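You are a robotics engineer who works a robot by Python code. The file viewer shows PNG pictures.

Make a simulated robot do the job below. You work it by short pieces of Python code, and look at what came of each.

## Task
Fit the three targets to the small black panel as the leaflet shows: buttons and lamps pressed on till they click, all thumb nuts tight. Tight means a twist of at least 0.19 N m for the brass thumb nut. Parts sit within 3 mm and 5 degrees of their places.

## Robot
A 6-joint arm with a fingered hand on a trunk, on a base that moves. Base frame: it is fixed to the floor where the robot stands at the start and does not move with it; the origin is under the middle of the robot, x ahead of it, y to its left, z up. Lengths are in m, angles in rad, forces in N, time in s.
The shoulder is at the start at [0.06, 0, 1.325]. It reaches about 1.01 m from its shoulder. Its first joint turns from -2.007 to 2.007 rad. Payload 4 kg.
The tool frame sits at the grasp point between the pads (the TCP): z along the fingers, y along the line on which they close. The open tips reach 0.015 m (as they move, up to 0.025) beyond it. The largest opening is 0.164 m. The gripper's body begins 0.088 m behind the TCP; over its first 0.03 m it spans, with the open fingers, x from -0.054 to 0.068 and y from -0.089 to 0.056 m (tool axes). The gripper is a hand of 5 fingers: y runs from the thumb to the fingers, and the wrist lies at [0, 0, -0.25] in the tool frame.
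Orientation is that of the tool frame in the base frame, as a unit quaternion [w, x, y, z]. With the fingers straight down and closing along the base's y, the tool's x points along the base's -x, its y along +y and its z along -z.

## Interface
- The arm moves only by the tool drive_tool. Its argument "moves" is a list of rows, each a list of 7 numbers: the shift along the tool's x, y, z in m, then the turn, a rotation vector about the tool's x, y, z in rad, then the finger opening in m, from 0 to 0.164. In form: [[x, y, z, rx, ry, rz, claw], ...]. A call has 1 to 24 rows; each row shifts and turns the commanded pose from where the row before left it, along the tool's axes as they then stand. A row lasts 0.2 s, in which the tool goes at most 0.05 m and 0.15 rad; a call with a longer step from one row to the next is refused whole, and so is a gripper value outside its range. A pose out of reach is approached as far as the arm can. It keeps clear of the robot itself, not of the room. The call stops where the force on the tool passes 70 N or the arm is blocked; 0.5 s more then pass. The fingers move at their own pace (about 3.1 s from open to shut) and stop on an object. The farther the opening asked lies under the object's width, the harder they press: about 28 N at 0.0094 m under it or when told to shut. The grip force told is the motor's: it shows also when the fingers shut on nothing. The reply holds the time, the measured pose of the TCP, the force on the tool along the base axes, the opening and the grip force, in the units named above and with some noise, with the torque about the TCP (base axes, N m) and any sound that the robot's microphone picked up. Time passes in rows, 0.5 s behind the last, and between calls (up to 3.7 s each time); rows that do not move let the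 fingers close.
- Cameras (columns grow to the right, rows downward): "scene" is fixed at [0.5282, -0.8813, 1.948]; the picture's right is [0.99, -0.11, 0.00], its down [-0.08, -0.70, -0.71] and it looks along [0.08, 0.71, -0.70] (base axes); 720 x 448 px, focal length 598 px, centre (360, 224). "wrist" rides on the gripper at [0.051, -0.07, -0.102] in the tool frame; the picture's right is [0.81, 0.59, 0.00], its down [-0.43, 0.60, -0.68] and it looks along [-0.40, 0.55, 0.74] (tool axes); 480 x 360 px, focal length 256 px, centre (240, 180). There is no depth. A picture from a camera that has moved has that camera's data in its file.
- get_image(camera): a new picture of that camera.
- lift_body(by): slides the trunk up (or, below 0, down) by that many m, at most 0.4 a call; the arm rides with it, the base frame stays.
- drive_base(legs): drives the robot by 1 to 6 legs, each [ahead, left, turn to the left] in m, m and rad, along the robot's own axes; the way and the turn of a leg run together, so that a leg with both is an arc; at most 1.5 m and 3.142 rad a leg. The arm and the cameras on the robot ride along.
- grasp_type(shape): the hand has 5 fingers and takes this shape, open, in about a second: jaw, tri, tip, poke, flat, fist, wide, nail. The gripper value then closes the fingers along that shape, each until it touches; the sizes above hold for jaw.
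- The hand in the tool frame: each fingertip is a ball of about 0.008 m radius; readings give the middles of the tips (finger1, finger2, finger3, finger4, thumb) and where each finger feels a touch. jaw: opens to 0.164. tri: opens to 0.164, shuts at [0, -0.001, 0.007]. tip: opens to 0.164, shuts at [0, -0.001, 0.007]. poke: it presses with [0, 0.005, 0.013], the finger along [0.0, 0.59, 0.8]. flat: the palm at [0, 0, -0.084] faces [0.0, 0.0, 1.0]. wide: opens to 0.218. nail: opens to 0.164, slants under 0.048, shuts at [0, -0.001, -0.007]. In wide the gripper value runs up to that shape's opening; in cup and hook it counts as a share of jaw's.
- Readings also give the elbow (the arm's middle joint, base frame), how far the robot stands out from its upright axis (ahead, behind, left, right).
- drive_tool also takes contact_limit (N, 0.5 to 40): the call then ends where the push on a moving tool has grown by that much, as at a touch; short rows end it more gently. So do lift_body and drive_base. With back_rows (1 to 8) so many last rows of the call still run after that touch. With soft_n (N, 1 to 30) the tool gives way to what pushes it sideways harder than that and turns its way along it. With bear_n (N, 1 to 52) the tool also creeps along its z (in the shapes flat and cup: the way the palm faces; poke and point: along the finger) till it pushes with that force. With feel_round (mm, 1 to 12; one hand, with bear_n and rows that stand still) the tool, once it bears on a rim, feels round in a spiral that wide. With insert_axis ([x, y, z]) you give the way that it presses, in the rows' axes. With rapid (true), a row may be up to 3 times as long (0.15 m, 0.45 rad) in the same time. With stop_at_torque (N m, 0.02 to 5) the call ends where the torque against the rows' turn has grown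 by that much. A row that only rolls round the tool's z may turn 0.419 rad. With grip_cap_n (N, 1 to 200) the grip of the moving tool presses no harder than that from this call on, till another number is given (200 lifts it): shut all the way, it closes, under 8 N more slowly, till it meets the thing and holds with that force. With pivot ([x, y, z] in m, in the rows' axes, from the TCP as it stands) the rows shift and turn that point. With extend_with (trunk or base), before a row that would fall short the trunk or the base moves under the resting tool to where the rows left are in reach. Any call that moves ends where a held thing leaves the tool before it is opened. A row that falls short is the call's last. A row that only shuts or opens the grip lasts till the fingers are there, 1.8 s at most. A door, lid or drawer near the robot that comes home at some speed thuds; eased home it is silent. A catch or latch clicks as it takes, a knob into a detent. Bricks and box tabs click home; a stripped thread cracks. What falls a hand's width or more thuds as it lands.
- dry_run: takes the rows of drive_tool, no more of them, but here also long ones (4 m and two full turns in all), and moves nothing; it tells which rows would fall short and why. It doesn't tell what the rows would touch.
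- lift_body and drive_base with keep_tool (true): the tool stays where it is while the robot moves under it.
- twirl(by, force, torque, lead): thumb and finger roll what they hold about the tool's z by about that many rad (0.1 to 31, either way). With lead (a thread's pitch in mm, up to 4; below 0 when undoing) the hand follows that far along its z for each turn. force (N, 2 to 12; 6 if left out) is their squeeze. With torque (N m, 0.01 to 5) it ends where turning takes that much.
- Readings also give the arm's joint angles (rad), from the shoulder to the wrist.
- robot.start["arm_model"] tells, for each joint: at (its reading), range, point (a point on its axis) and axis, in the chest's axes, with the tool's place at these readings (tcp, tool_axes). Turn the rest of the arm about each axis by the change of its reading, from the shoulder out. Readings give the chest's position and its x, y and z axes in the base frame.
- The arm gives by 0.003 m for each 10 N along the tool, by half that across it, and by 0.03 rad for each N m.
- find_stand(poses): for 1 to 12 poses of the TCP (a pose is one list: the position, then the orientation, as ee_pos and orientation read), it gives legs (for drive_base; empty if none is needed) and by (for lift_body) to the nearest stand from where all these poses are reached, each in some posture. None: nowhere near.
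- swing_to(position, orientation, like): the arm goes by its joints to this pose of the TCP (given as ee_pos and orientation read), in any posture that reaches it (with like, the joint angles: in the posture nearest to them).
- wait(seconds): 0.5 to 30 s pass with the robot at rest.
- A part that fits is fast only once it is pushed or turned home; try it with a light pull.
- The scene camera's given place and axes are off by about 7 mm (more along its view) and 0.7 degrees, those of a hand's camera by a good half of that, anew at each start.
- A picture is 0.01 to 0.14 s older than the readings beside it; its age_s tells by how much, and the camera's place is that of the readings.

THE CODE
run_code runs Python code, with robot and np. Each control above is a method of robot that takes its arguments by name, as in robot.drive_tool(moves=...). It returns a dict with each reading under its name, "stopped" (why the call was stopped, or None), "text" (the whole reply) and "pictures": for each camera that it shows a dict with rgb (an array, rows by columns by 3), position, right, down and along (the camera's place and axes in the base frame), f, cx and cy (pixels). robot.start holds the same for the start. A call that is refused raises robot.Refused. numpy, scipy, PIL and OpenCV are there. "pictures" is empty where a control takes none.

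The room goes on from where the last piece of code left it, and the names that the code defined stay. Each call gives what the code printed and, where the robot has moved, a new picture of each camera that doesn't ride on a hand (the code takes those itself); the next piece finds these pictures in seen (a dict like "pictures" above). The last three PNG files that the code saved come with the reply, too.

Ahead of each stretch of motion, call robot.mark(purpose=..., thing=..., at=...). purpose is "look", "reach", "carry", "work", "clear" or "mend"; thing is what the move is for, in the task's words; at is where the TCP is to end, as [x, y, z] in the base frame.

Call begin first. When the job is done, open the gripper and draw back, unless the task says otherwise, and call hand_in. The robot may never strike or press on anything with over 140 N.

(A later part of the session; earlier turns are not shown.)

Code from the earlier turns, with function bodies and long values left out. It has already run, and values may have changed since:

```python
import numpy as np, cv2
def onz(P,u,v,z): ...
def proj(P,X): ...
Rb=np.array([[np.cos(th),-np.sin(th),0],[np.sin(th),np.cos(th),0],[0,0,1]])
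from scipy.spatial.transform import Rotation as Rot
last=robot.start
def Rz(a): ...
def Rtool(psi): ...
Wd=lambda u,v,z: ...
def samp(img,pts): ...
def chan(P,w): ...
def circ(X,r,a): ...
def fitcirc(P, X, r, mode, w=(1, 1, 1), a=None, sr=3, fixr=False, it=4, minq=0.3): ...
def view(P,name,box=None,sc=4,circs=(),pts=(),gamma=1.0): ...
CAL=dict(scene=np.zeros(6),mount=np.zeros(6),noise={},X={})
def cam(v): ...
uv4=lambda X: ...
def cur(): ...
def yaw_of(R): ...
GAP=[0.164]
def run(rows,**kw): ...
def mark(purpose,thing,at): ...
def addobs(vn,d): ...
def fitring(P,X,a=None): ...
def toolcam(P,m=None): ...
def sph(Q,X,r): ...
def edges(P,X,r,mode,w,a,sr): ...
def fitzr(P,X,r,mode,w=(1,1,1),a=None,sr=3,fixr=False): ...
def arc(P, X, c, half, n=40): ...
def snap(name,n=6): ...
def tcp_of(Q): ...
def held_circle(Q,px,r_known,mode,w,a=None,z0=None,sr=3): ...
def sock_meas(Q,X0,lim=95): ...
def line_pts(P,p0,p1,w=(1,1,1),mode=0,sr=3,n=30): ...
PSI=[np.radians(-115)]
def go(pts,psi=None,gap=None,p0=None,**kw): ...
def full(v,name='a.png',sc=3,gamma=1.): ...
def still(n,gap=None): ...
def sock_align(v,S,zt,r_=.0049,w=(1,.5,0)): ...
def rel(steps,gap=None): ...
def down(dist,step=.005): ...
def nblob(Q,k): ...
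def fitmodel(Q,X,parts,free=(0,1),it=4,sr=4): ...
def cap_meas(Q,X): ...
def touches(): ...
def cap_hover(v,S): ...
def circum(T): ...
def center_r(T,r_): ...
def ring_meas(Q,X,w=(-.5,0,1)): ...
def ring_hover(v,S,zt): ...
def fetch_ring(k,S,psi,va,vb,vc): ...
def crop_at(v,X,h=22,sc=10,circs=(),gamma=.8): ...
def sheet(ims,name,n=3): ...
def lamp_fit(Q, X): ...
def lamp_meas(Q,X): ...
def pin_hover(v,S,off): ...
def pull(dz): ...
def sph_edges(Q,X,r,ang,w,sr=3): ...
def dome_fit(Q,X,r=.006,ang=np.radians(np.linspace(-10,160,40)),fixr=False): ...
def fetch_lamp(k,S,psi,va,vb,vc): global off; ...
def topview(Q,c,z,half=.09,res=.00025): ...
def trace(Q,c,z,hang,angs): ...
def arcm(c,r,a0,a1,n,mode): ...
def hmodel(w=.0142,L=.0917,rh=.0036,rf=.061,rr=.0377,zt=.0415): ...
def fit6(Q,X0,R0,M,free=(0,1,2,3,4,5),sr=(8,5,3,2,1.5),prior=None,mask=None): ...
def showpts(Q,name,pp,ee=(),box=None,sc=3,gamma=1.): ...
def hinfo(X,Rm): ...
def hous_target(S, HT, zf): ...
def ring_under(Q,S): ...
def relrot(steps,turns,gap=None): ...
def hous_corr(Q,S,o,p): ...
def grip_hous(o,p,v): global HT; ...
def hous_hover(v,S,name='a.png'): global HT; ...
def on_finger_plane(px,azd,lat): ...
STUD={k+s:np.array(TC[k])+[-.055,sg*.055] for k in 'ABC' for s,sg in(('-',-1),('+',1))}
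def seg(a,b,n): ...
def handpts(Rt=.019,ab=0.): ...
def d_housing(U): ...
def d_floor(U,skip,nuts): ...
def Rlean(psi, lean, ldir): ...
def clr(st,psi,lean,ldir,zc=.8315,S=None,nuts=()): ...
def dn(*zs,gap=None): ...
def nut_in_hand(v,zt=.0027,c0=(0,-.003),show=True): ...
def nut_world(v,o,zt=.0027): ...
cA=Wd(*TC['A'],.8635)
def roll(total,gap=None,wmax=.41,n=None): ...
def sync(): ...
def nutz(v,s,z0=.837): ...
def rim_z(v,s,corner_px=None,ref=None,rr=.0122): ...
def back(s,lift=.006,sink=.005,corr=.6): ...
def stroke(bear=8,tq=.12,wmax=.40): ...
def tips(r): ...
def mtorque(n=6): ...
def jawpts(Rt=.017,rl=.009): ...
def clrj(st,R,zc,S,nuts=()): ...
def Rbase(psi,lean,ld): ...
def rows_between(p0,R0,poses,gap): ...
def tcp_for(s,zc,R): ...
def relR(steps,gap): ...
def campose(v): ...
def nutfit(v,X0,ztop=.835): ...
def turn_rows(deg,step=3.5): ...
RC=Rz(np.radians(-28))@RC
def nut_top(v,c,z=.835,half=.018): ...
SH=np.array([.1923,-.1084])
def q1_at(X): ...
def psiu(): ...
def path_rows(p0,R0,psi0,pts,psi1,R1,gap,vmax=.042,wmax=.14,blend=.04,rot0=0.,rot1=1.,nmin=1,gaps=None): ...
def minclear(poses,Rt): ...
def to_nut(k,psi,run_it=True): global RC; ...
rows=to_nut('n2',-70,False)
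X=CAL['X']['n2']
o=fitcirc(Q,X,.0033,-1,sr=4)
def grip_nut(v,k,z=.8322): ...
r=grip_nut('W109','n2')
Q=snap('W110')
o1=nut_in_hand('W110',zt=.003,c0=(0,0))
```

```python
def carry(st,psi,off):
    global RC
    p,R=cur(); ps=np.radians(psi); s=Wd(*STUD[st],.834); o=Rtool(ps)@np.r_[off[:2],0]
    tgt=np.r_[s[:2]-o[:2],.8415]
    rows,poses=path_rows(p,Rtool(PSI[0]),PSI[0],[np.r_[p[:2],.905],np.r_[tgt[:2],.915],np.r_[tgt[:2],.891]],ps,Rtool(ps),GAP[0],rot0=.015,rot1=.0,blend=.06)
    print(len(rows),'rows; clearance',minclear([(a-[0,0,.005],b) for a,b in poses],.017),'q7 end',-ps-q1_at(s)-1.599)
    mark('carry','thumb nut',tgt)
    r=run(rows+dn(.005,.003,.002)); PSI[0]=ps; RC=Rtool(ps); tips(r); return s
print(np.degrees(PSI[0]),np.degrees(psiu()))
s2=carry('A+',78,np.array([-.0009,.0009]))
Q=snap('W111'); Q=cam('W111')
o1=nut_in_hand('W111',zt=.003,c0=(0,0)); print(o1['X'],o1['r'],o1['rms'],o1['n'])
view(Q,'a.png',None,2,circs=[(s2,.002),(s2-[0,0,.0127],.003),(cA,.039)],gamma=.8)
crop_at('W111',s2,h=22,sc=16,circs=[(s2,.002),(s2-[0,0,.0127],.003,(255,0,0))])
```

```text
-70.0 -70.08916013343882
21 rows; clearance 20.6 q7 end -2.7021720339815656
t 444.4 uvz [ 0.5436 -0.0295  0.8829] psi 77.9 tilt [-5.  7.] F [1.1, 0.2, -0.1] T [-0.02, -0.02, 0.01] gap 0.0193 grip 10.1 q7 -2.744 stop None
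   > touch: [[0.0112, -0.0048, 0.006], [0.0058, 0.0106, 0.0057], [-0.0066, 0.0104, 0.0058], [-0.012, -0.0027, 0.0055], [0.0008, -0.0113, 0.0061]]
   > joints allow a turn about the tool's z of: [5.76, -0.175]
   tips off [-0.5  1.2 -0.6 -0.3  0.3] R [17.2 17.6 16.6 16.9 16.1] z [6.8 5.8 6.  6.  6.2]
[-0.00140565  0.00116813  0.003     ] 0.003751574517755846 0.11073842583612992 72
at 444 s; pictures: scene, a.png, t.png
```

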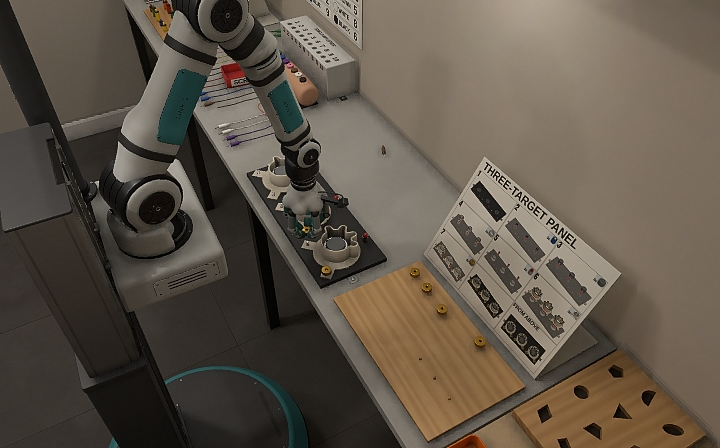

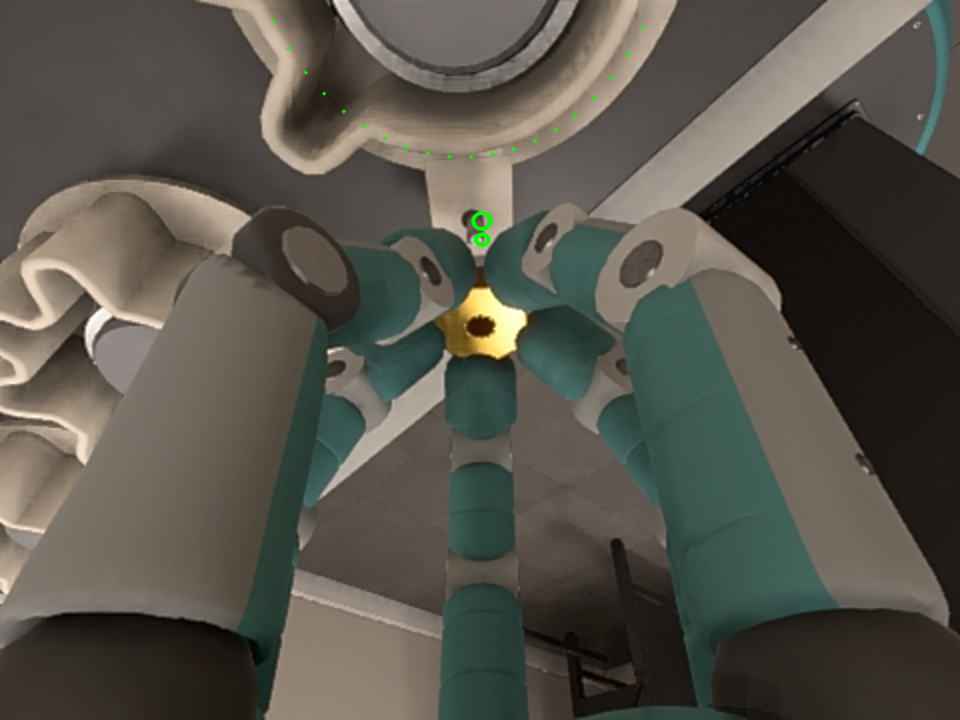

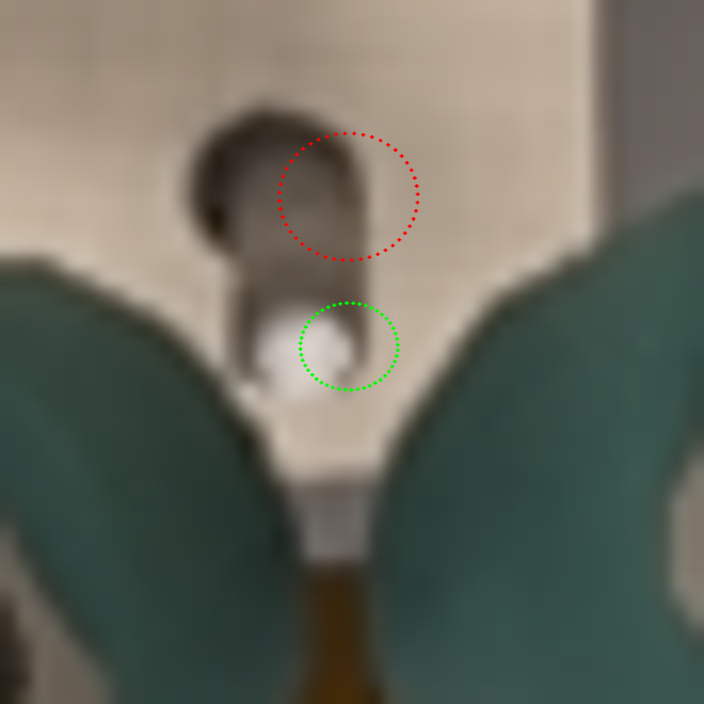

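```python
def crop2px(v,X,h,sc,x,y): c=np.round(proj(cam(v),X)).astype(int); return c[0]-h+x/sc,c[1]-h+y/sc
def lower_on(v,px,off):
    Q=cam(v); S_=onz(Q,*px,.834); p_,R_=campose(v); N=p_+R_@np.r_[off[:2],.012]
    c=np.r_[(S_-N)[:2],0]; print('stud',uv4(S_),'corr mm',(c@Rb*1e3).round(1))
    h=p_[2]-.857
    rows=rel([c*.5+[0,0,-h*.15],c*.4+[0,0,-h*.19],c*.1+[0,0,-h*.19],[0,0,-h*.19],[0,0,-h*.16],[0,0,-h*.12]]+[[0,0,-.002]]*9)
    r=run(rows,contact_limit=3.5); tips(r); return r
px=crop2px('W111',s2,22,16,301,352)
r=lower_on('W111',px,np.array([-.00093,.0007]))
Q=snap('W112'); Q=cam('W112')
view(Q,'a.png',None,2,circs=[(cA,.039)],gamma=.8)
crop_at('W112',s2,h=45,sc=8,circs=[(s2,.002)])
```

```text
stud [ 0.5426 -0.0253  0.834 ] corr mm [0.  2.7 0. ]
t 448.0 uvz [ 0.5431 -0.026   0.8411] psi 77.9 tilt [-5.  7.] F [-1.1, -1.6, 0.4] T [-0.04, -0.04, 0.01] gap 0.0193 grip 9.6 q7 -2.744 stop stopped in row 15: the force on the tool changed by as much as was asked; the commanded pose now lies on the row's line, as far along as the tool got
   > touch: [[0.0107, -0.0038, 0.0056], [0.007, 0.0104, 0.0059], [-0.0068, 0.0103, 0.0061], [-0.0112, -0.002, 0.0054], [0.0007, -0.0104, 0.0067]]
   > joints allow a turn about the tool's z of: [5.76, -0.349]
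   > stopped in row 15: the force on the tool changed by as much as was asked; the commanded pose now lies on the row's line, as far along as the tool got
   tips off [-0.5  1.2  0.9 -0.3  0.3] R [17.2 17.6 18.3 16.9 16.1] z [6.8 5.8 6.4 6.  6.2]
at 448 s; pictures: scene, a.png, t.png
```

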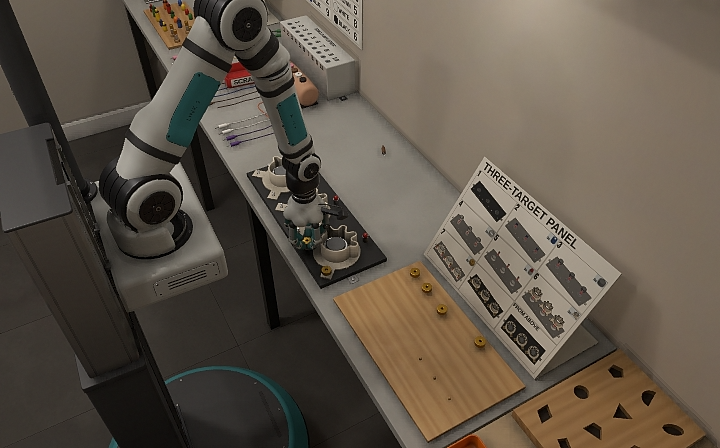

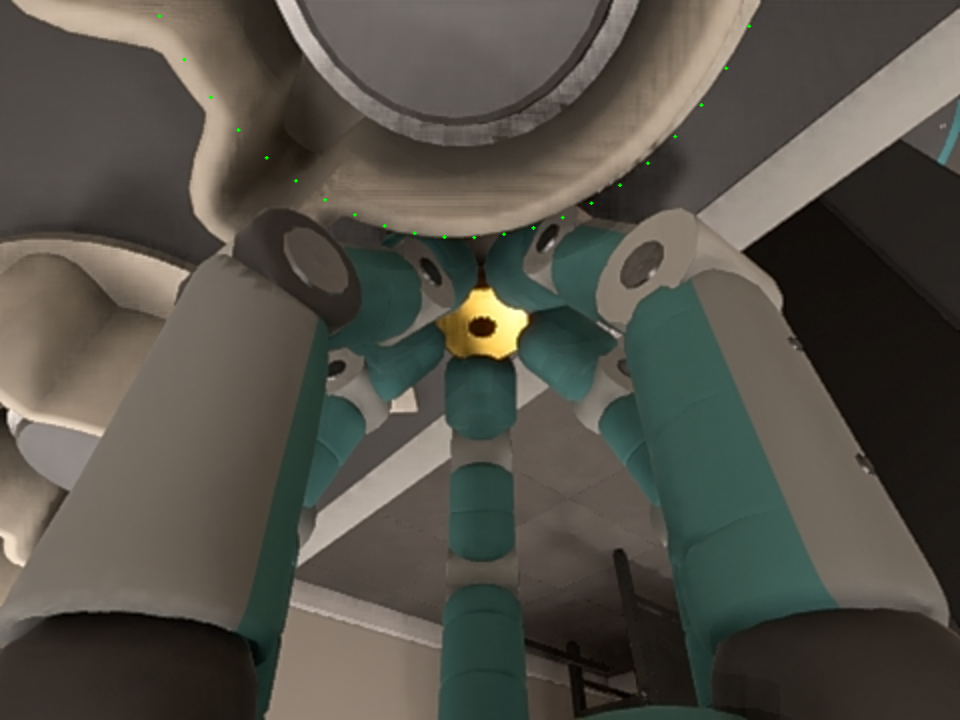

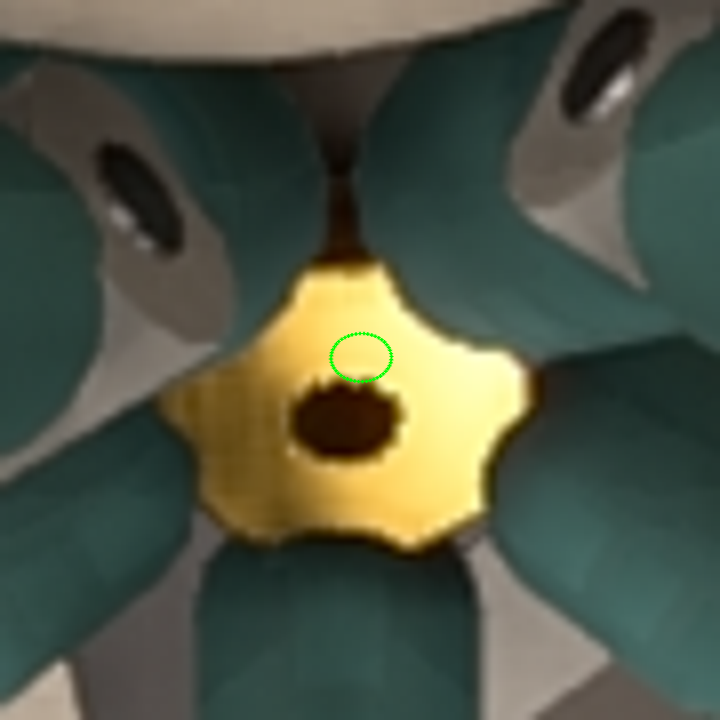

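```python
def to_top(s):
    p=cur()[0]; mark('work','thumb nut',np.r_[s[:2],.8485])
    c=np.r_[(s-p)[:2],0]; h=.8565-p[2]
    rows=still(1,.025)+rel([[0,0,h*.3],c*.5+[0,0,h*.42],c*.5+[0,0,h*.28]],gap=.025)+still(1,.007)+rel([[0,0,-.004],[0,0,-.003]],gap=.007)
    r=run(rows,grip_cap_n=200); tips(r); return r
s2=Wd(.5424,-.0254,.834)
to_top(s2)
r=stroke(tq=.15)
Q=snap('W113')
back(s2); r=stroke(tq=.15)
Q=snap('W114')
ims=[view(cam(v),'t.png',(160,60,320,220),4,gamma=.7) for v in('W113','W114')]; sheet(ims,'a.png',2)
```

```text
t 451.4 uvz [ 0.5416 -0.0261  0.8518] psi 77.9 tilt [-6.  5.] F [-2.1, -2.0, 11.4] T [-0.1, 0.09, 0.01] gap 0.0073 grip 0.1 q7 -2.742 stop None
   > touch: [-, [0.0064, 0.0069, 0.0154], -, -, -]
   > joints allow a turn about the tool's z of: [5.76, -0.175]
   tips off [-0.9  1.4  0.4  0.3  0.4] R [11.1 12.  12.7 12.7 12.8] z [6.2 6.2 7.1 7.1 6.5]
t 456.0 uvz [ 0.5427 -0.0265  0.8514] psi 119.5 tilt [-4.  1.] F [0.6, -1.1, 7.2] T [-0.05, -0.02, 0.03] gap 0.0077 grip 0.0 q7 2.836 stop None
   > touch: [[0.0096, -0.0037, 0.013], -, [-0.0058, 0.0082, 0.013], -, -]
   > joints allow a turn about the tool's z of: [0.175, -5.76]
   tips off [-0.9 -1.   0.1 -0.2  0.4] R [11.1 13.6 12.3 11.4 12.8] z [6.2 7.2 7.8 6.9 6.5]
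t 460.2 uvz [ 0.542  -0.0263  0.8519] psi 83.5 tilt [ 0. -0.] F [-1.1, -1.7, 6.7] T [0.01, 0.02, -0.03] gap 0.0077 grip 0.1 q7 -2.803 stop None
   > touch: [[0.01, -0.0044, 0.0137], -, [-0.0062, 0.0079, 0.014], -, -]
   > joints allow a turn about the tool's z of: [5.76, -0.175]
t 464.9 uvz [ 0.5429 -0.0258  0.8489] psi 121.6 tilt [ 1. -3.] F [1.5, -2.0, 9.0] T [-0.12, -0.2, 0.09] gap 0.0078 grip 0.1 q7 2.827 stop None
   > touch: [[0.0112, -0.0028, 0.0143], [0.0042, 0.0107, 0.0137], [-0.0058, 0.0072, 0.0133], -, -]
   > joints allow a turn about the tool's z of: [0.175, -5.76]
   tips off [-1.1 -1.  -1.6 -0.6  0.4] R [13.5 13.4 11.3 10.8 12.8] z [7.5 7.  6.1 5.6 6.5]
at 465 s; pictures: scene, t.png, a.png
```

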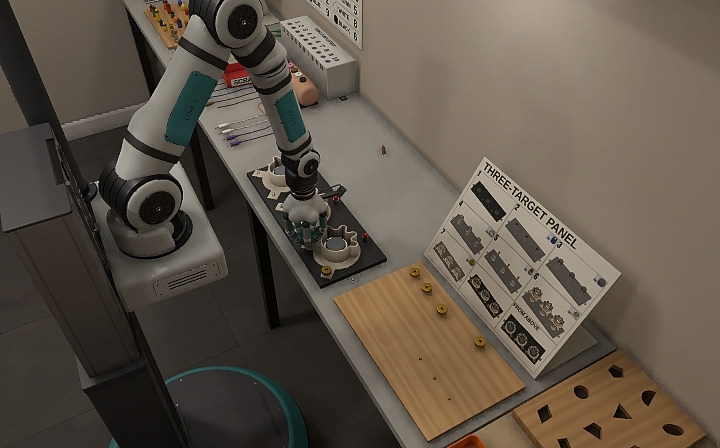

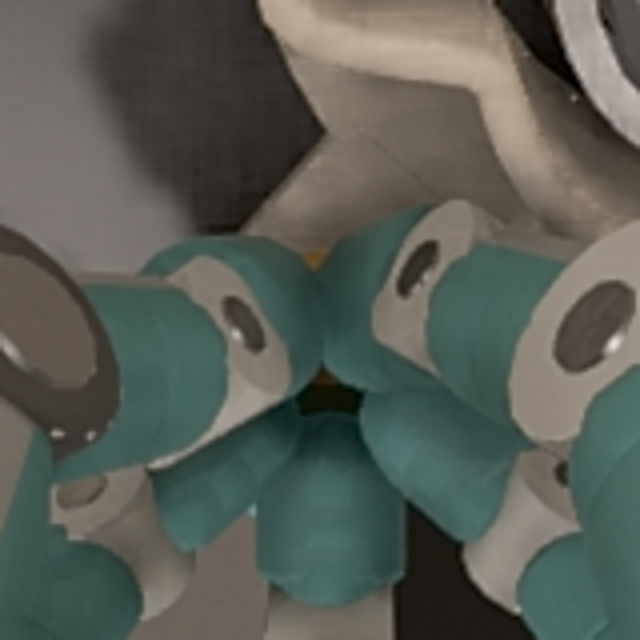

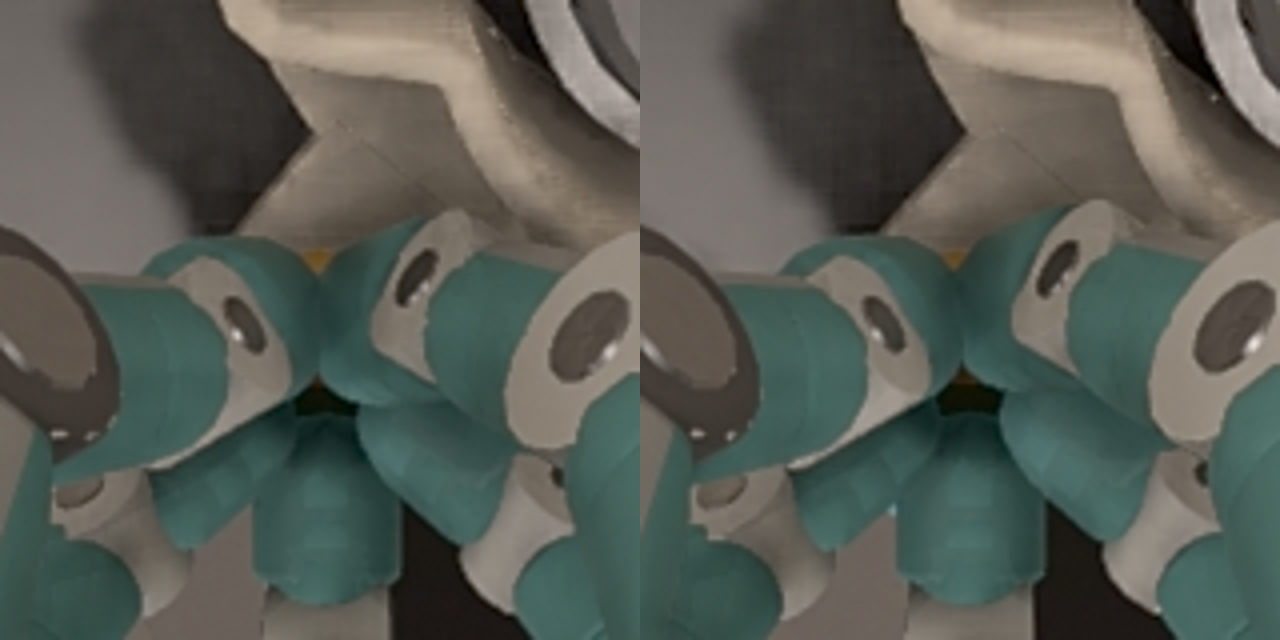

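```python
s2b=Wd(.5414,-.0250,.834)
back(s2b,corr=.9); r=stroke(bear=9,tq=.16)
snap('W115')
if not r['stopped']:
    back(s2b); r=stroke(bear=10,tq=.16)
snap('W116')
ims=[view(cam(v),'t.png',(160,60,320,220),3,gamma=.7) for v in('W114','W115','W116')]; sheet(ims,'a.png',3)
```

```text
t 469.0 uvz [ 0.5403 -0.0265  0.8495] psi 84.9 tilt [-2.  4.] F [-1.2, 1.1, 5.9] T [0.05, 0.05, 0.0] gap 0.0077 grip 0.0 q7 -2.848 stop None
   > touch: [-, -, [-0.006, 0.008, 0.0135], -, -]
   > joints allow a turn about the tool's z of: [5.76, -0.175]
t 473.8 uvz [ 0.5419 -0.026   0.8485] psi 120.1 tilt [2. 6.] F [-0.1, 1.1, 10.6] T [0.01, -0.04, 0.0] gap 0.0079 grip 0.2 q7 2.82 stop None
   > touch: [[0.0101, -0.0014, 0.0137], -, -, [-0.01, -0.0019, 0.0128], -]
   > joints allow a turn about the tool's z of: [0.175, -5.76]
   tips off [-0.6 -0.8  0.2 -0.2  0.4] R [11.9 13.  12.7 11.6 12.8] z [7.2 6.4 5.8 7.  6.5]
t 478.1 uvz [ 0.5416 -0.0248  0.8501] psi 83.4 tilt [0. 7.] F [1.3, -1.5, 7.9] T [0.0, -0.04, 0.01] gap 0.0079 grip 0.0 q7 -2.819 stop None
   > touch: [[0.01, -0.0026, 0.014], -, -, [-0.0092, -0.0021, 0.0128], -]
   > joints allow a turn about the tool's z of: [5.76, -0.175]
t 483.5 uvz [ 0.54   -0.0259  0.8481] psi 120.2 tilt [4. 5.] F [1.3, -4.5, 8.3] T [-0.07, -0.02, 0.08] gap 0.0084 grip 0.1 q7 2.831 stop None
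   > touch: [[0.0089, -0.0023, 0.0134], [0.0058, 0.0096, 0.0136], [-0.0049, 0.0077, 0.0117], [-0.0093, -0.0022, 0.0115], -]
   > joints allow a turn about the tool's z of: [0.175, -5.76]
   tips off [-0.2  0.1 -0.5  0.4 -0.2] R [12.  11.9 11.6 11.6 12.8] z [6.2 6.6 6.2 6.7 6.5]
at 483 s; pictures: scene, t.png, a.png
```

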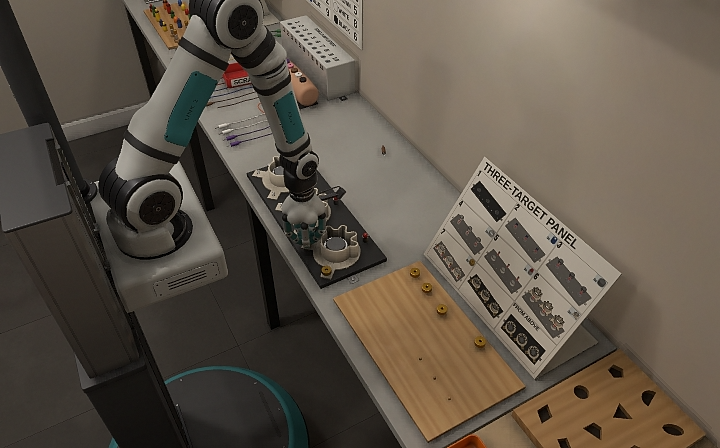

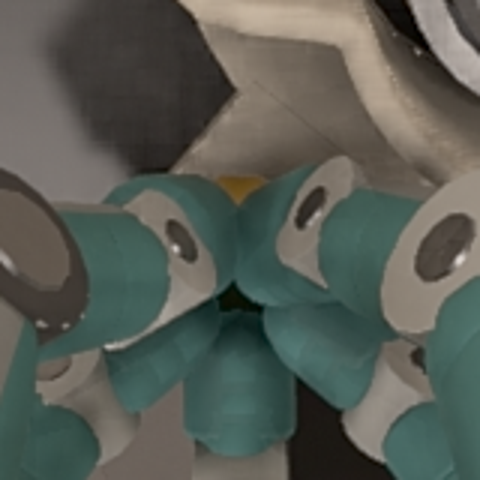

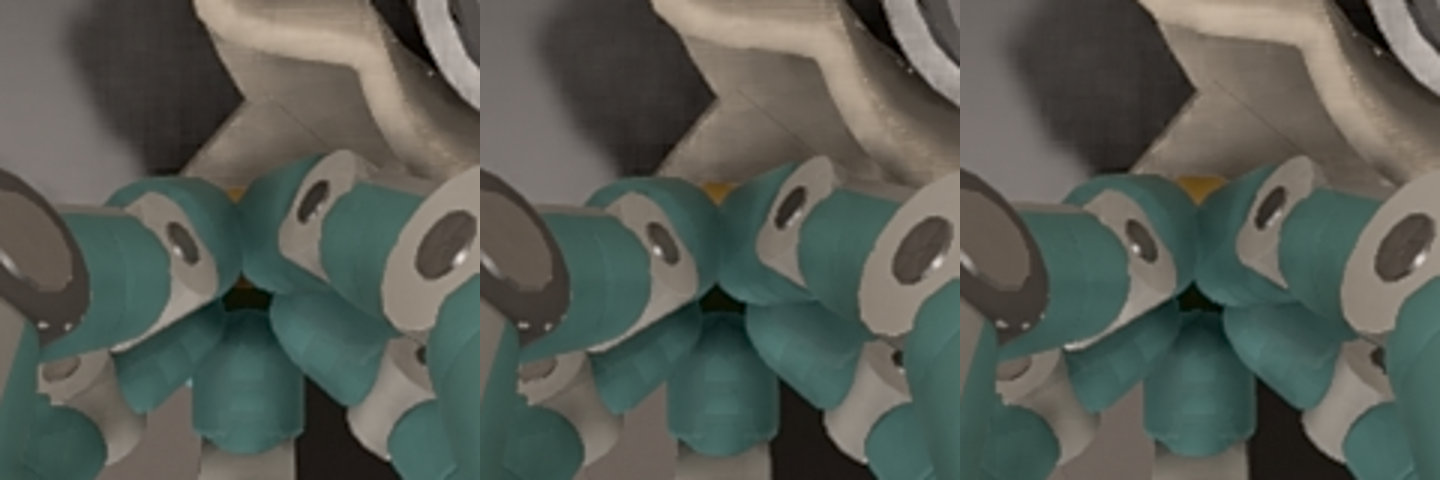

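```python
def snug(s,amount=3.0,bear=20,tq=.09):
    p=cur()[0]; c=np.r_[s[:2]-p[:2],0]*.6
    r=run(dn(-.0035,-.003)+roll(-amount)+rel([c+[0,0,-.004],[0,0,-.003],[0,0,-.002]])); sync()
    q7=last['joint angles'][6]
    r=run(roll(2.82-q7,wmax=.25),bear_n=bear,stop_at_torque=tq); sync(); tips(r); print('   psiu',np.degrees(psiu())); return r
s2b=Wd(.5416,-.0255,.834)
r=snug(s2b)
```

```text
t 486.8 uvz [ 0.5409 -0.0251  0.8487] psi -68.0 tilt [5. 7.] F [-1.7, -1.9, 16.2] T [-0.07, -0.05, -0.03] gap 0.0081 grip 0.1 q7 -0.171 stop None
   > touch: [[0.0101, -0.0036, 0.0122], [0.0059, 0.0083, 0.0147], -, [-0.0116, -0.0036, 0.0154], -]
   > joints allow a turn about the tool's z of: [3.142, -2.793]
t 489.2 uvz [ 0.5454 -0.0255  0.85  ] psi -138.5 tilt [ 4. -2.] F [0.8, 1.5, 5.4] T [-0.02, 0.0, 0.0] gap 0.006 grip 0.1 q7 1.1 stop stopped in row 6: the torque grew by the amount asked; the commanded pose is now the measured one
   > touch: [-, -, [-0.0082, 0.0068, 0.0141], -, -]
   > joints allow a turn about the tool's z of: [1.92, -4.014]
   > stopped in row 6: the torque grew by the amount asked; the commanded pose is now the measured one
   tips off [-0.   0.1  3.9  0.5  0. ] R [12.5 11.9 12.7 13.  11.4] z [6.8 6.6 7.4 6.6 6.5]
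   psiu -138.53965589672248
at 489 s; pictures: scene
```

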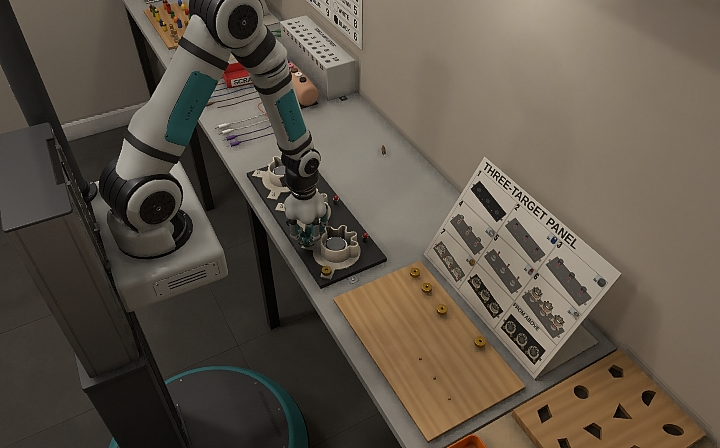

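```python
def to_lean(st,s,psi,lean,ld):
    global RC
    p,R=cur(); ps0=np.degrees(psiu()); R1=Rbase(psi,lean,ld); Fz=max(last['force'][2],0)
    tgt=tcp_for(s,.8485,R1); mark('reach','thumb nut',tcp_for(s,.8312,R1))
    up=tgt[2]-p[2]+Fz*.0003
    rows=dn(-up*.55,-up*.45); d=psi-ps0
    if abs(d)>26:
        pre=d-np.sign(d)*18; PSI[0]=np.radians(ps0); rows+=roll(-np.radians(pre),wmax=.35); ps0+=pre; R=Rz(np.radians(pre))@R
    tilt=Rot.from_matrix((Rz(np.radians(psi-ps0))@R).T@R1).as_rotvec()
    ts=(.2,.48,.74,.92,1); c=(tgt-p)*[1,1,0]
    poses=[(c*t,Rz(np.radians(psi-ps0)*t)@R@Rot.from_rotvec(tilt*t).as_matrix()) for t in ts]
    rows+=rows_between(np.zeros(3),R,poses,[GAP[0]]*3+[.028]*2)+still(1,.028)
    r=run(rows); RC=R1; tips(r); print(r['joint angles'])
s2=Wd(.5418,-.0262,.834)
print([(p,round(clrj('A+',Rlean(p,9,140),.8312,jawpts(.017))[0]*1e3,1),round(clrj('A+',Rlean(p,9,140),.8312,jawpts(.022))[0]*1e3,1)) for p in range(-156,-117,3)])
to_lean('A+',s2,-124,9,140)
Q=snap('W117'); Q=cam('W117'); view(Q,'a.png',None,2,gamma=.7,circs=[(cA,.039),(s2+[0,0,.001],.012)])
def nutfit(v,X0,ztop=.835):
    Q=cam(v); best=None
    for du in(-.003,-.0015,0,.0015,.003):
        for dv in(-.003,-.0015,0,.0015,.003):
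            try: o=fitcirc(Q,np.r_[X0[:2]+[du,dv],ztop],.0122,1,w=(1,.5,-1.5),sr=2,fixr=True,it=3)
            except Exception as e: continue
            im=chan(Q,(1,.5,-1.5)); a=np.linspace(0,2*np.pi,60,endpoint=False)
            g=chan(Q,(1,1,1)); sc=np.median(samp(g,proj(Q,circ(o['X'],.0052,a))))-np.mean(samp(g,proj(Q,circ(o['X'],.0028,a))))
            if best is None or sc>best[0]: best=(sc,o)
    return best[1]
o=nutfit('W117',s2); print(uv4(o['X']),o['rms'],o['n'])
crop_at('W117',s2,h=36,sc=10,circs=[(o['X'],.0122),(o['X'],.0035),(o['X']-[0,0,.002],.002,(255,0,0))],gamma=.7)
```

```text
[(-156, np.float64(-1.1), np.float64(-4.1)), (-153, np.float64(-0.2), np.float64(-3.1)), (-150, np.float64(0.9), np.float64(-1.8)), (-147, np.float64(2.1), np.float64(-0.4)), (-144, np.float64(3.4), np.float64(1.2)), (-141, np.float64(4.9), np.float64(1.9)), (-138, np.float64(4.6), np.float64(1.5)), (-135, np.float64(4.6), np.float64(1.4)), (-132, np.float64(4.8), np.float64(1.7)), (-129, np.float64(5.1), np.float64(2.4)), (-126, np.float64(3.6), np.float64(1.4)), (-123, np.float64(2.2), np.float64(-0.2)), (-120, np.float64(1.0), np.float64(-1.6))]
t 491.2 uvz [ 0.5391 -0.0259  0.8544] psi -124.4 tilt [140. -45.] F [-0.8, -0.4, 0.9] T [-0.01, 0.0, -0.02] gap 0.0267 grip 0.1 q7 1.772 stop None
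   > joints allow a turn about the tool's z of: [1.222, -4.887]
   tips off [ 0.3  0.6  0.  -0.1  0.3] R [21.8 23.1 21.9 22.7 22.4] z [7.  6.8 7.1 6.9 6.4]
[-0.349, 0.576, 0.0, 2.381, -0.864, 0.166, 1.772]
[ 0.5405 -0.0275  0.835 ] 0.2764087233515178 41
at 491 s; pictures: scene, a.png, t.png
```

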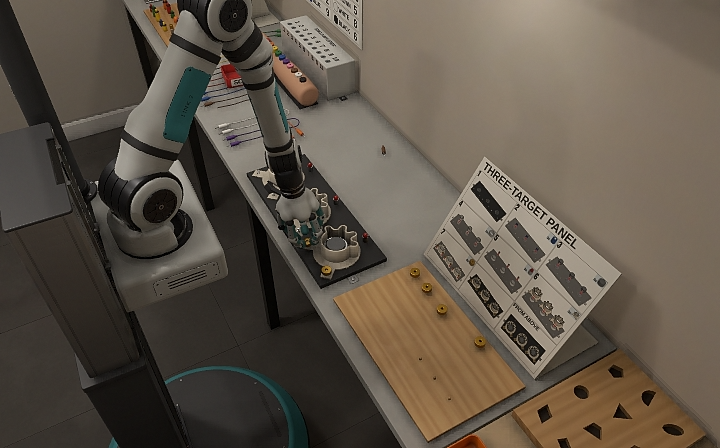

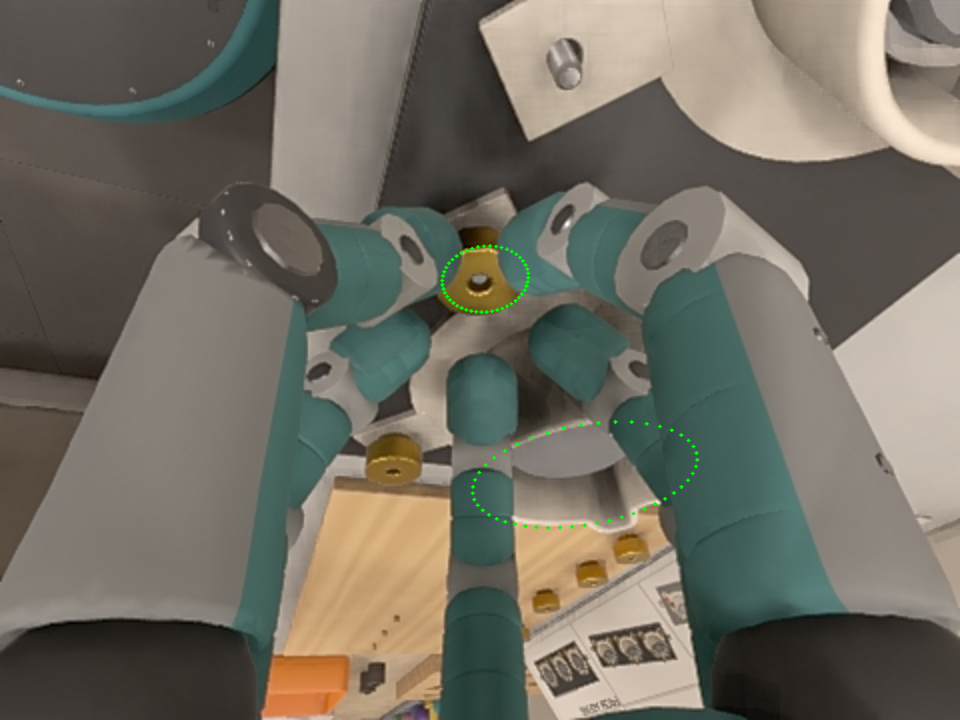

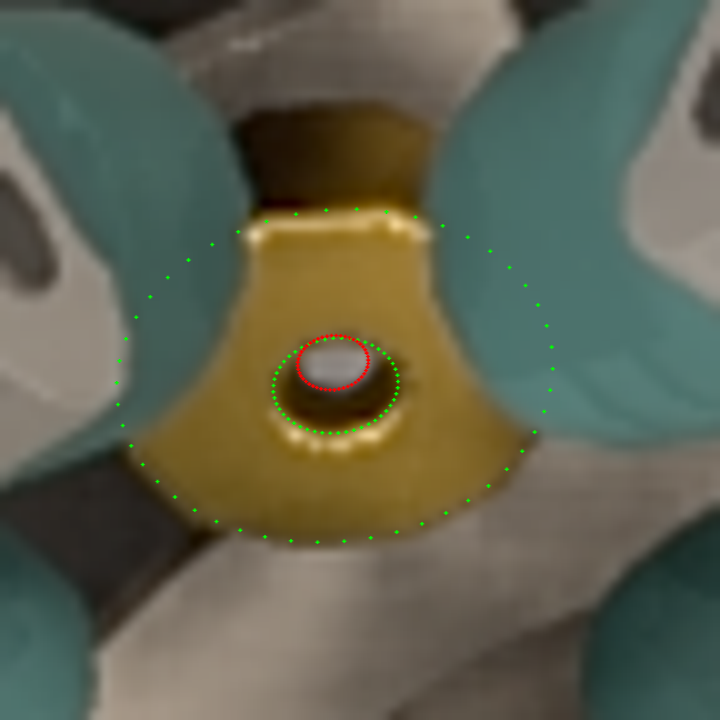

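```python
def rim_grip(v,Xn):
    p_,R_=campose(v); d=tcp_for(Xn,.8315,R_)-p_; print('corr',(d@Rb*1e3).round(1)); dl=d*[1,1,0]*.85; dz=d*[0,0,1]
    r=run(relR([dl*.6+dz*.12,dl*.4+dz*.26,dz*.28,dz*.22,dz*.12],.028),contact_limit=8)
    if r['stopped']: return r
    r=run(still(1,0.)+still(2,0.)); tips(r); return r
def twist(deg=27,tq=.27):
    global RC
    mark('work','thumb nut',cur()[0])
    r=run(turn_rows(deg,3.0),stop_at_torque=tq); tips(r)
    RC=cur()[1] if r['stopped'] else Rz(np.radians(-deg))@RC
    return r
r=rim_grip('W117',o['X'])
if not r['stopped']:
    snap('W118',3); r=twist(); snap('W119',3)
    ims=[crop_at(v,s2,h=45,sc=7,gamma=.7) for v in('W118','W119')]; sheet(ims,'a.png',2)
    view(cam('W119'),'b.png',None,2,gamma=.7,circs=[(cA,.039)])
```

```text
corr [  0.2  -0.6 -15.9]
t 492.6 uvz [ 0.5412 -0.026   0.8386] psi -124.4 tilt [140. -45.] F [0.8, 0.1, -0.3] T [-0.02, 0.01, -0.01] gap 0.0268 grip 0.0 q7 1.943 stop None
   > joints allow a turn about the tool's z of: [1.047, -5.061]
t 493.9 uvz [ 0.541  -0.0264  0.839 ] psi -124.4 tilt [141. -46.] F [-2.4, -1.4, 2.6] T [-0.08, -0.12, 0.09] gap 0.0177 grip 28.4 q7 1.948 stop None
   > mean force: [-0.49, -0.13, 0.35]
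   > touch: [[0.0124, -0.0038, 0.0068], [0.0088, 0.01, 0.008], [-0.0061, 0.0093, 0.007], [-0.0099, -0.0027, 0.0067], [0.0013, -0.0131, 0.0068]]
   > joints allow a turn about the tool's z of: [1.047, -5.061]
   tips off [ 0.3  0.8 -1.4  0.5 -0.1] R [17.6 16.4 15.  15.2 16.7] z [7.5 6.2 5.9 5.7 7. ]
t 497.4 uvz [ 0.54   -0.0254  0.8419] psi -150.8 tilt [ 114. -119.] F [-4.2, -0.2, 6.1] T [-0.29, -0.12, 0.26] gap 0.0177 grip 28.0 q7 2.117 stop None
   > touch: [[0.0133, -0.0051, 0.0073], [0.0092, 0.0088, 0.0123], [-0.0042, 0.0088, 0.0133], [-0.0082, -0.0028, 0.01], [0.0013, -0.0131, 0.0079]]
   > joints allow a turn about the tool's z of: [0.873, -5.061]
   tips off [-0.9  0.  -2.9 -1.5 -0.5] R [18.4 15.3 12.3 13.  17.4] z [6.9 4.6 5.8 4.  5.8]
at 497 s; pictures: scene, t.png, a.png, b.png
```

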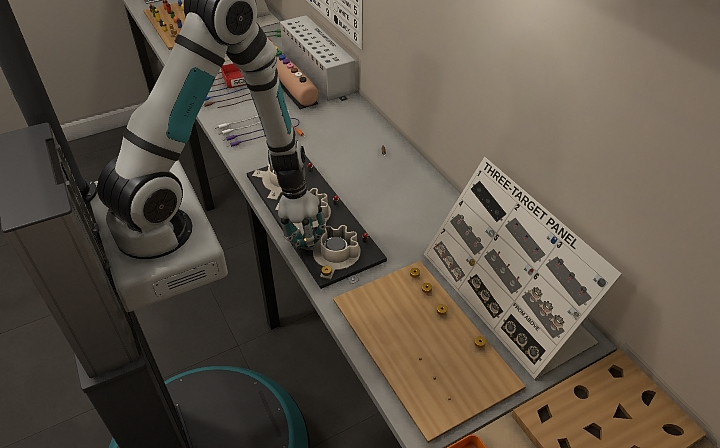

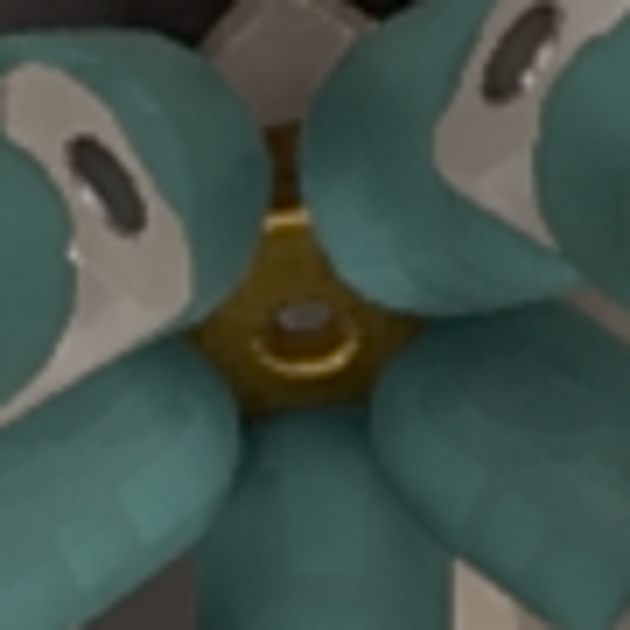

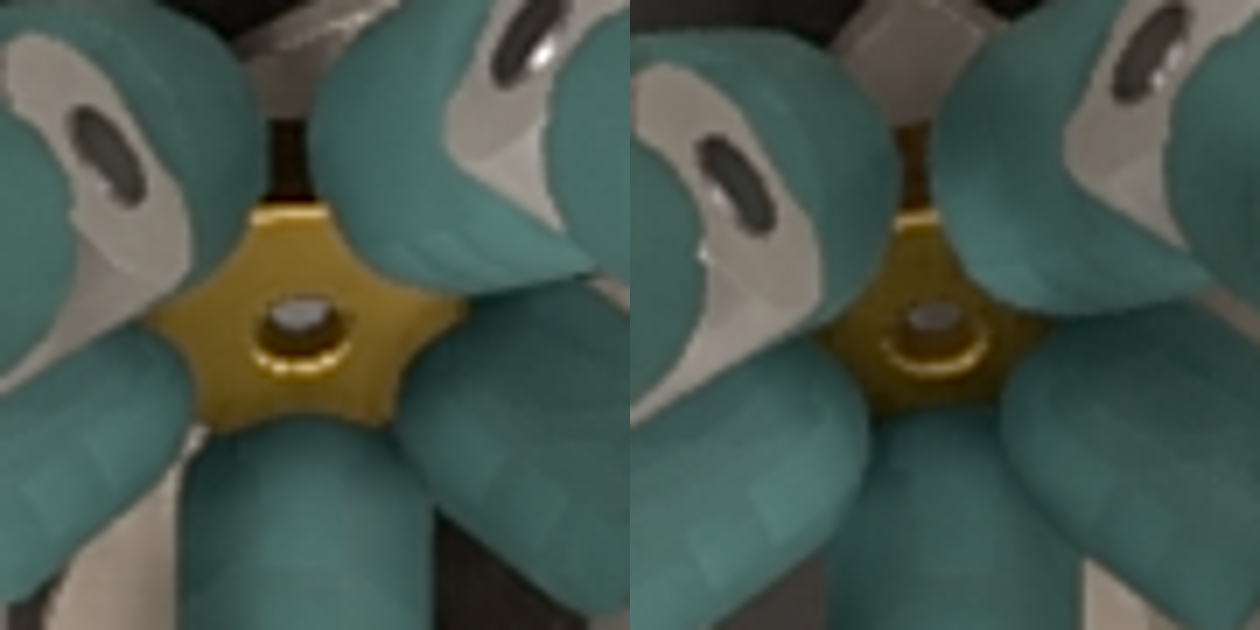

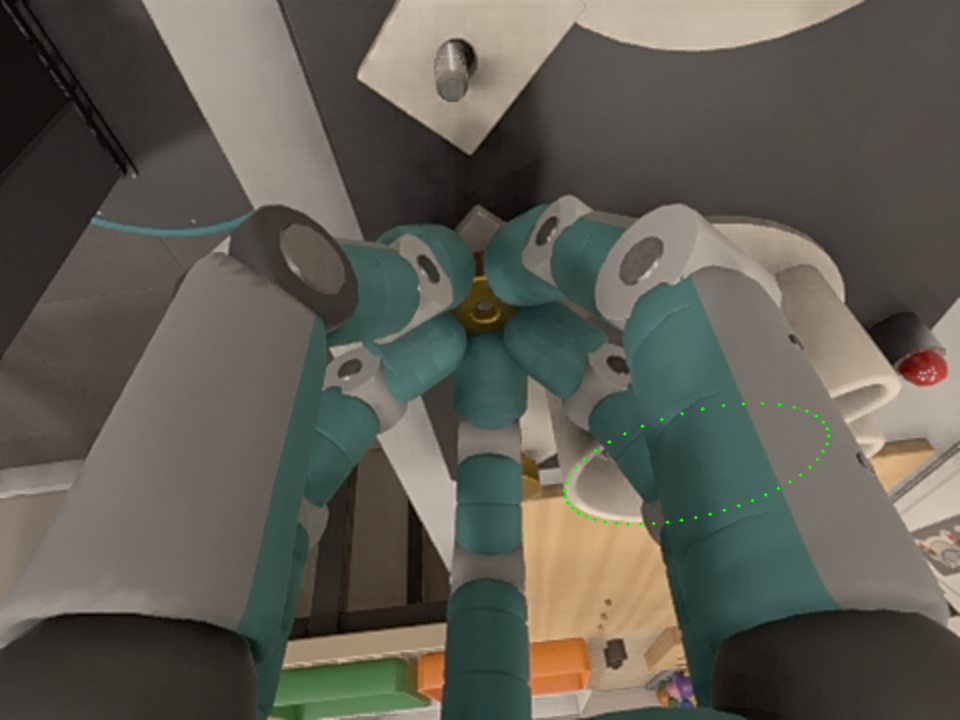

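```python
mark('mend','thumb nut',tcp_for(s2,.8303,Rbase(-125,9,140)))
GAP[0]=.026
rows=turn_rows(-4,4); RC=Rz(np.radians(4))@RC
rows+=still(1,.026)
rows+=turn_rows(-22,6); RC=Rz(np.radians(22))@RC
r=run(rows); tips(r)
Q=snap('W120'); o=nutfit('W120',s2); p_,R_=campose('W120'); print(uv4(o['X']),uv4(p_),(tcp_for(o['X'],.8303,R_)-p_)@Rb)
crop_at('W120',s2,h=45,sc=8,circs=[(o['X'],.0122),(o['X'],.0035),(o['X']-[0,0,.002],.002,(255,0,0))],gamma=.7)
```

```text
t 500.0 uvz [ 0.5416 -0.0261  0.838 ] psi -125.5 tilt [144. -48.] F [-0.4, 0.5, 0.4] T [-0.02, 0.0, 0.0] gap 0.0244 grip 0.1 q7 2.012 stop None
   > joints allow a turn about the tool's z of: [1.047, -5.061]
   tips off [ 0.1  0.1 -0.3  0.3 -1.1] R [22.1 20.1 20.9 21.4 20.8] z [6.9 7.4 6.9 7.6 7.1]
[ 0.5408 -0.0255  0.835 ] [ 0.5408 -0.0259  0.8383] [-0.00067237  0.00108718 -0.00154073]
at 500 s; pictures: scene, t.png
```

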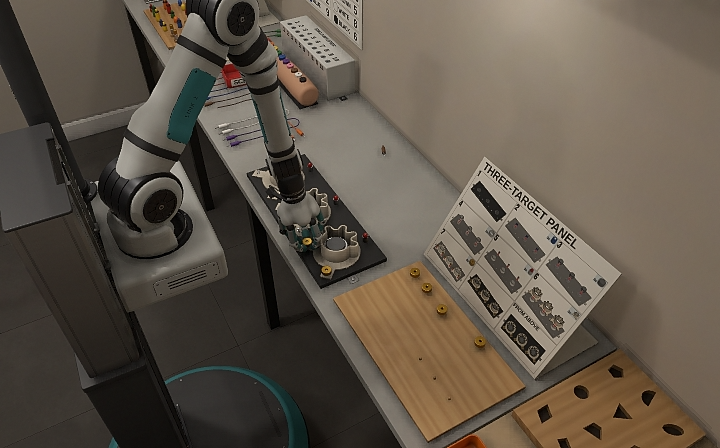

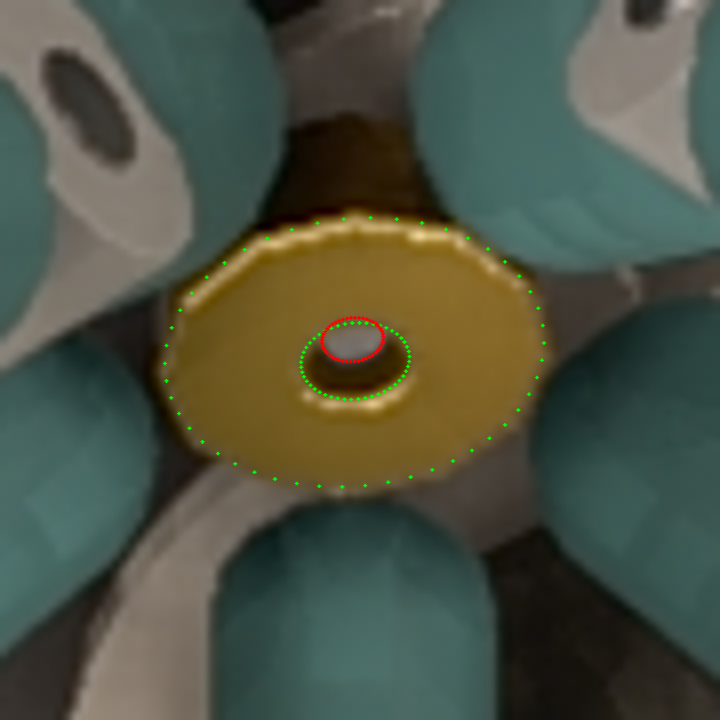

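```python
e=Rb@np.array([-.0005,.0007,-.0021])
r=run(relR([e*.6,e*.4],.026)+still(1,0.)+still(2,0.)); tips(r)
T0=r['torque'][2]
snap('W121',2); r=twist(18,float(np.clip(.29-T0,.15,.3))); snap('W122',2)
ims=[crop_at(v,s2,h=45,sc=7,gamma=.7) for v in('W121','W122')]; sheet(ims,'a.png',2)
view(cam('W122'),'b.png',None,2,gamma=.7,circs=[(cA,.039)])
```

```text
t 501.7 uvz [ 0.5395 -0.0266  0.8361] psi -125.5 tilt [141. -45.] F [-1.7, 2.2, 0.0] T [0.13, 0.06, 0.06] gap 0.0158 grip 28.4 q7 2.033 stop None
   > mean force: [-0.1, 1.93, 0.76]
   > touch: [[0.0132, -0.0035, 0.0072], [0.0072, 0.0101, 0.0068], [-0.0068, 0.0089, 0.0061], [-0.0106, -0.0039, 0.006], [0.0, -0.0106, 0.0068]]
   > joints allow a turn about the tool's z of: [1.047, -5.061]
   tips off [ 2.  -0.9  1.  -1.3  0.1] R [17.  18.1 16.1 15.6 15.8] z [7.6 7.4 5.8 6.2 7.6]
t 504.1 uvz [ 0.5403 -0.0248  0.8349] psi -140.7 tilt [122. -82.] F [-2.5, -0.7, -0.6] T [0.06, 0.03, 0.27] gap 0.0167 grip 28.3 q7 2.066 stop stopped in row 6: the torque grew by the amount asked; the commanded pose is now the measured one
   > touch: [[0.0115, -0.0037, 0.0067], [0.0094, 0.0109, 0.0069], [-0.0056, 0.0116, 0.0051], [-0.0088, -0.004, 0.0049], [0.001, -0.0101, 0.0071]]
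   > joints allow a turn about the tool's z of: [0.873, -5.061]
   > stopped in row 6: the torque grew by the amount asked; the commanded pose is now the measured one
   tips off [ 0.8 -3.  -2.   2.5  0.5] R [16.8 18.2 16.5 13.4 15.4] z [6.9 7.4 5.9 5.5 6. ]
at 504 s; pictures: scene, t.png, a.png, b.png
```

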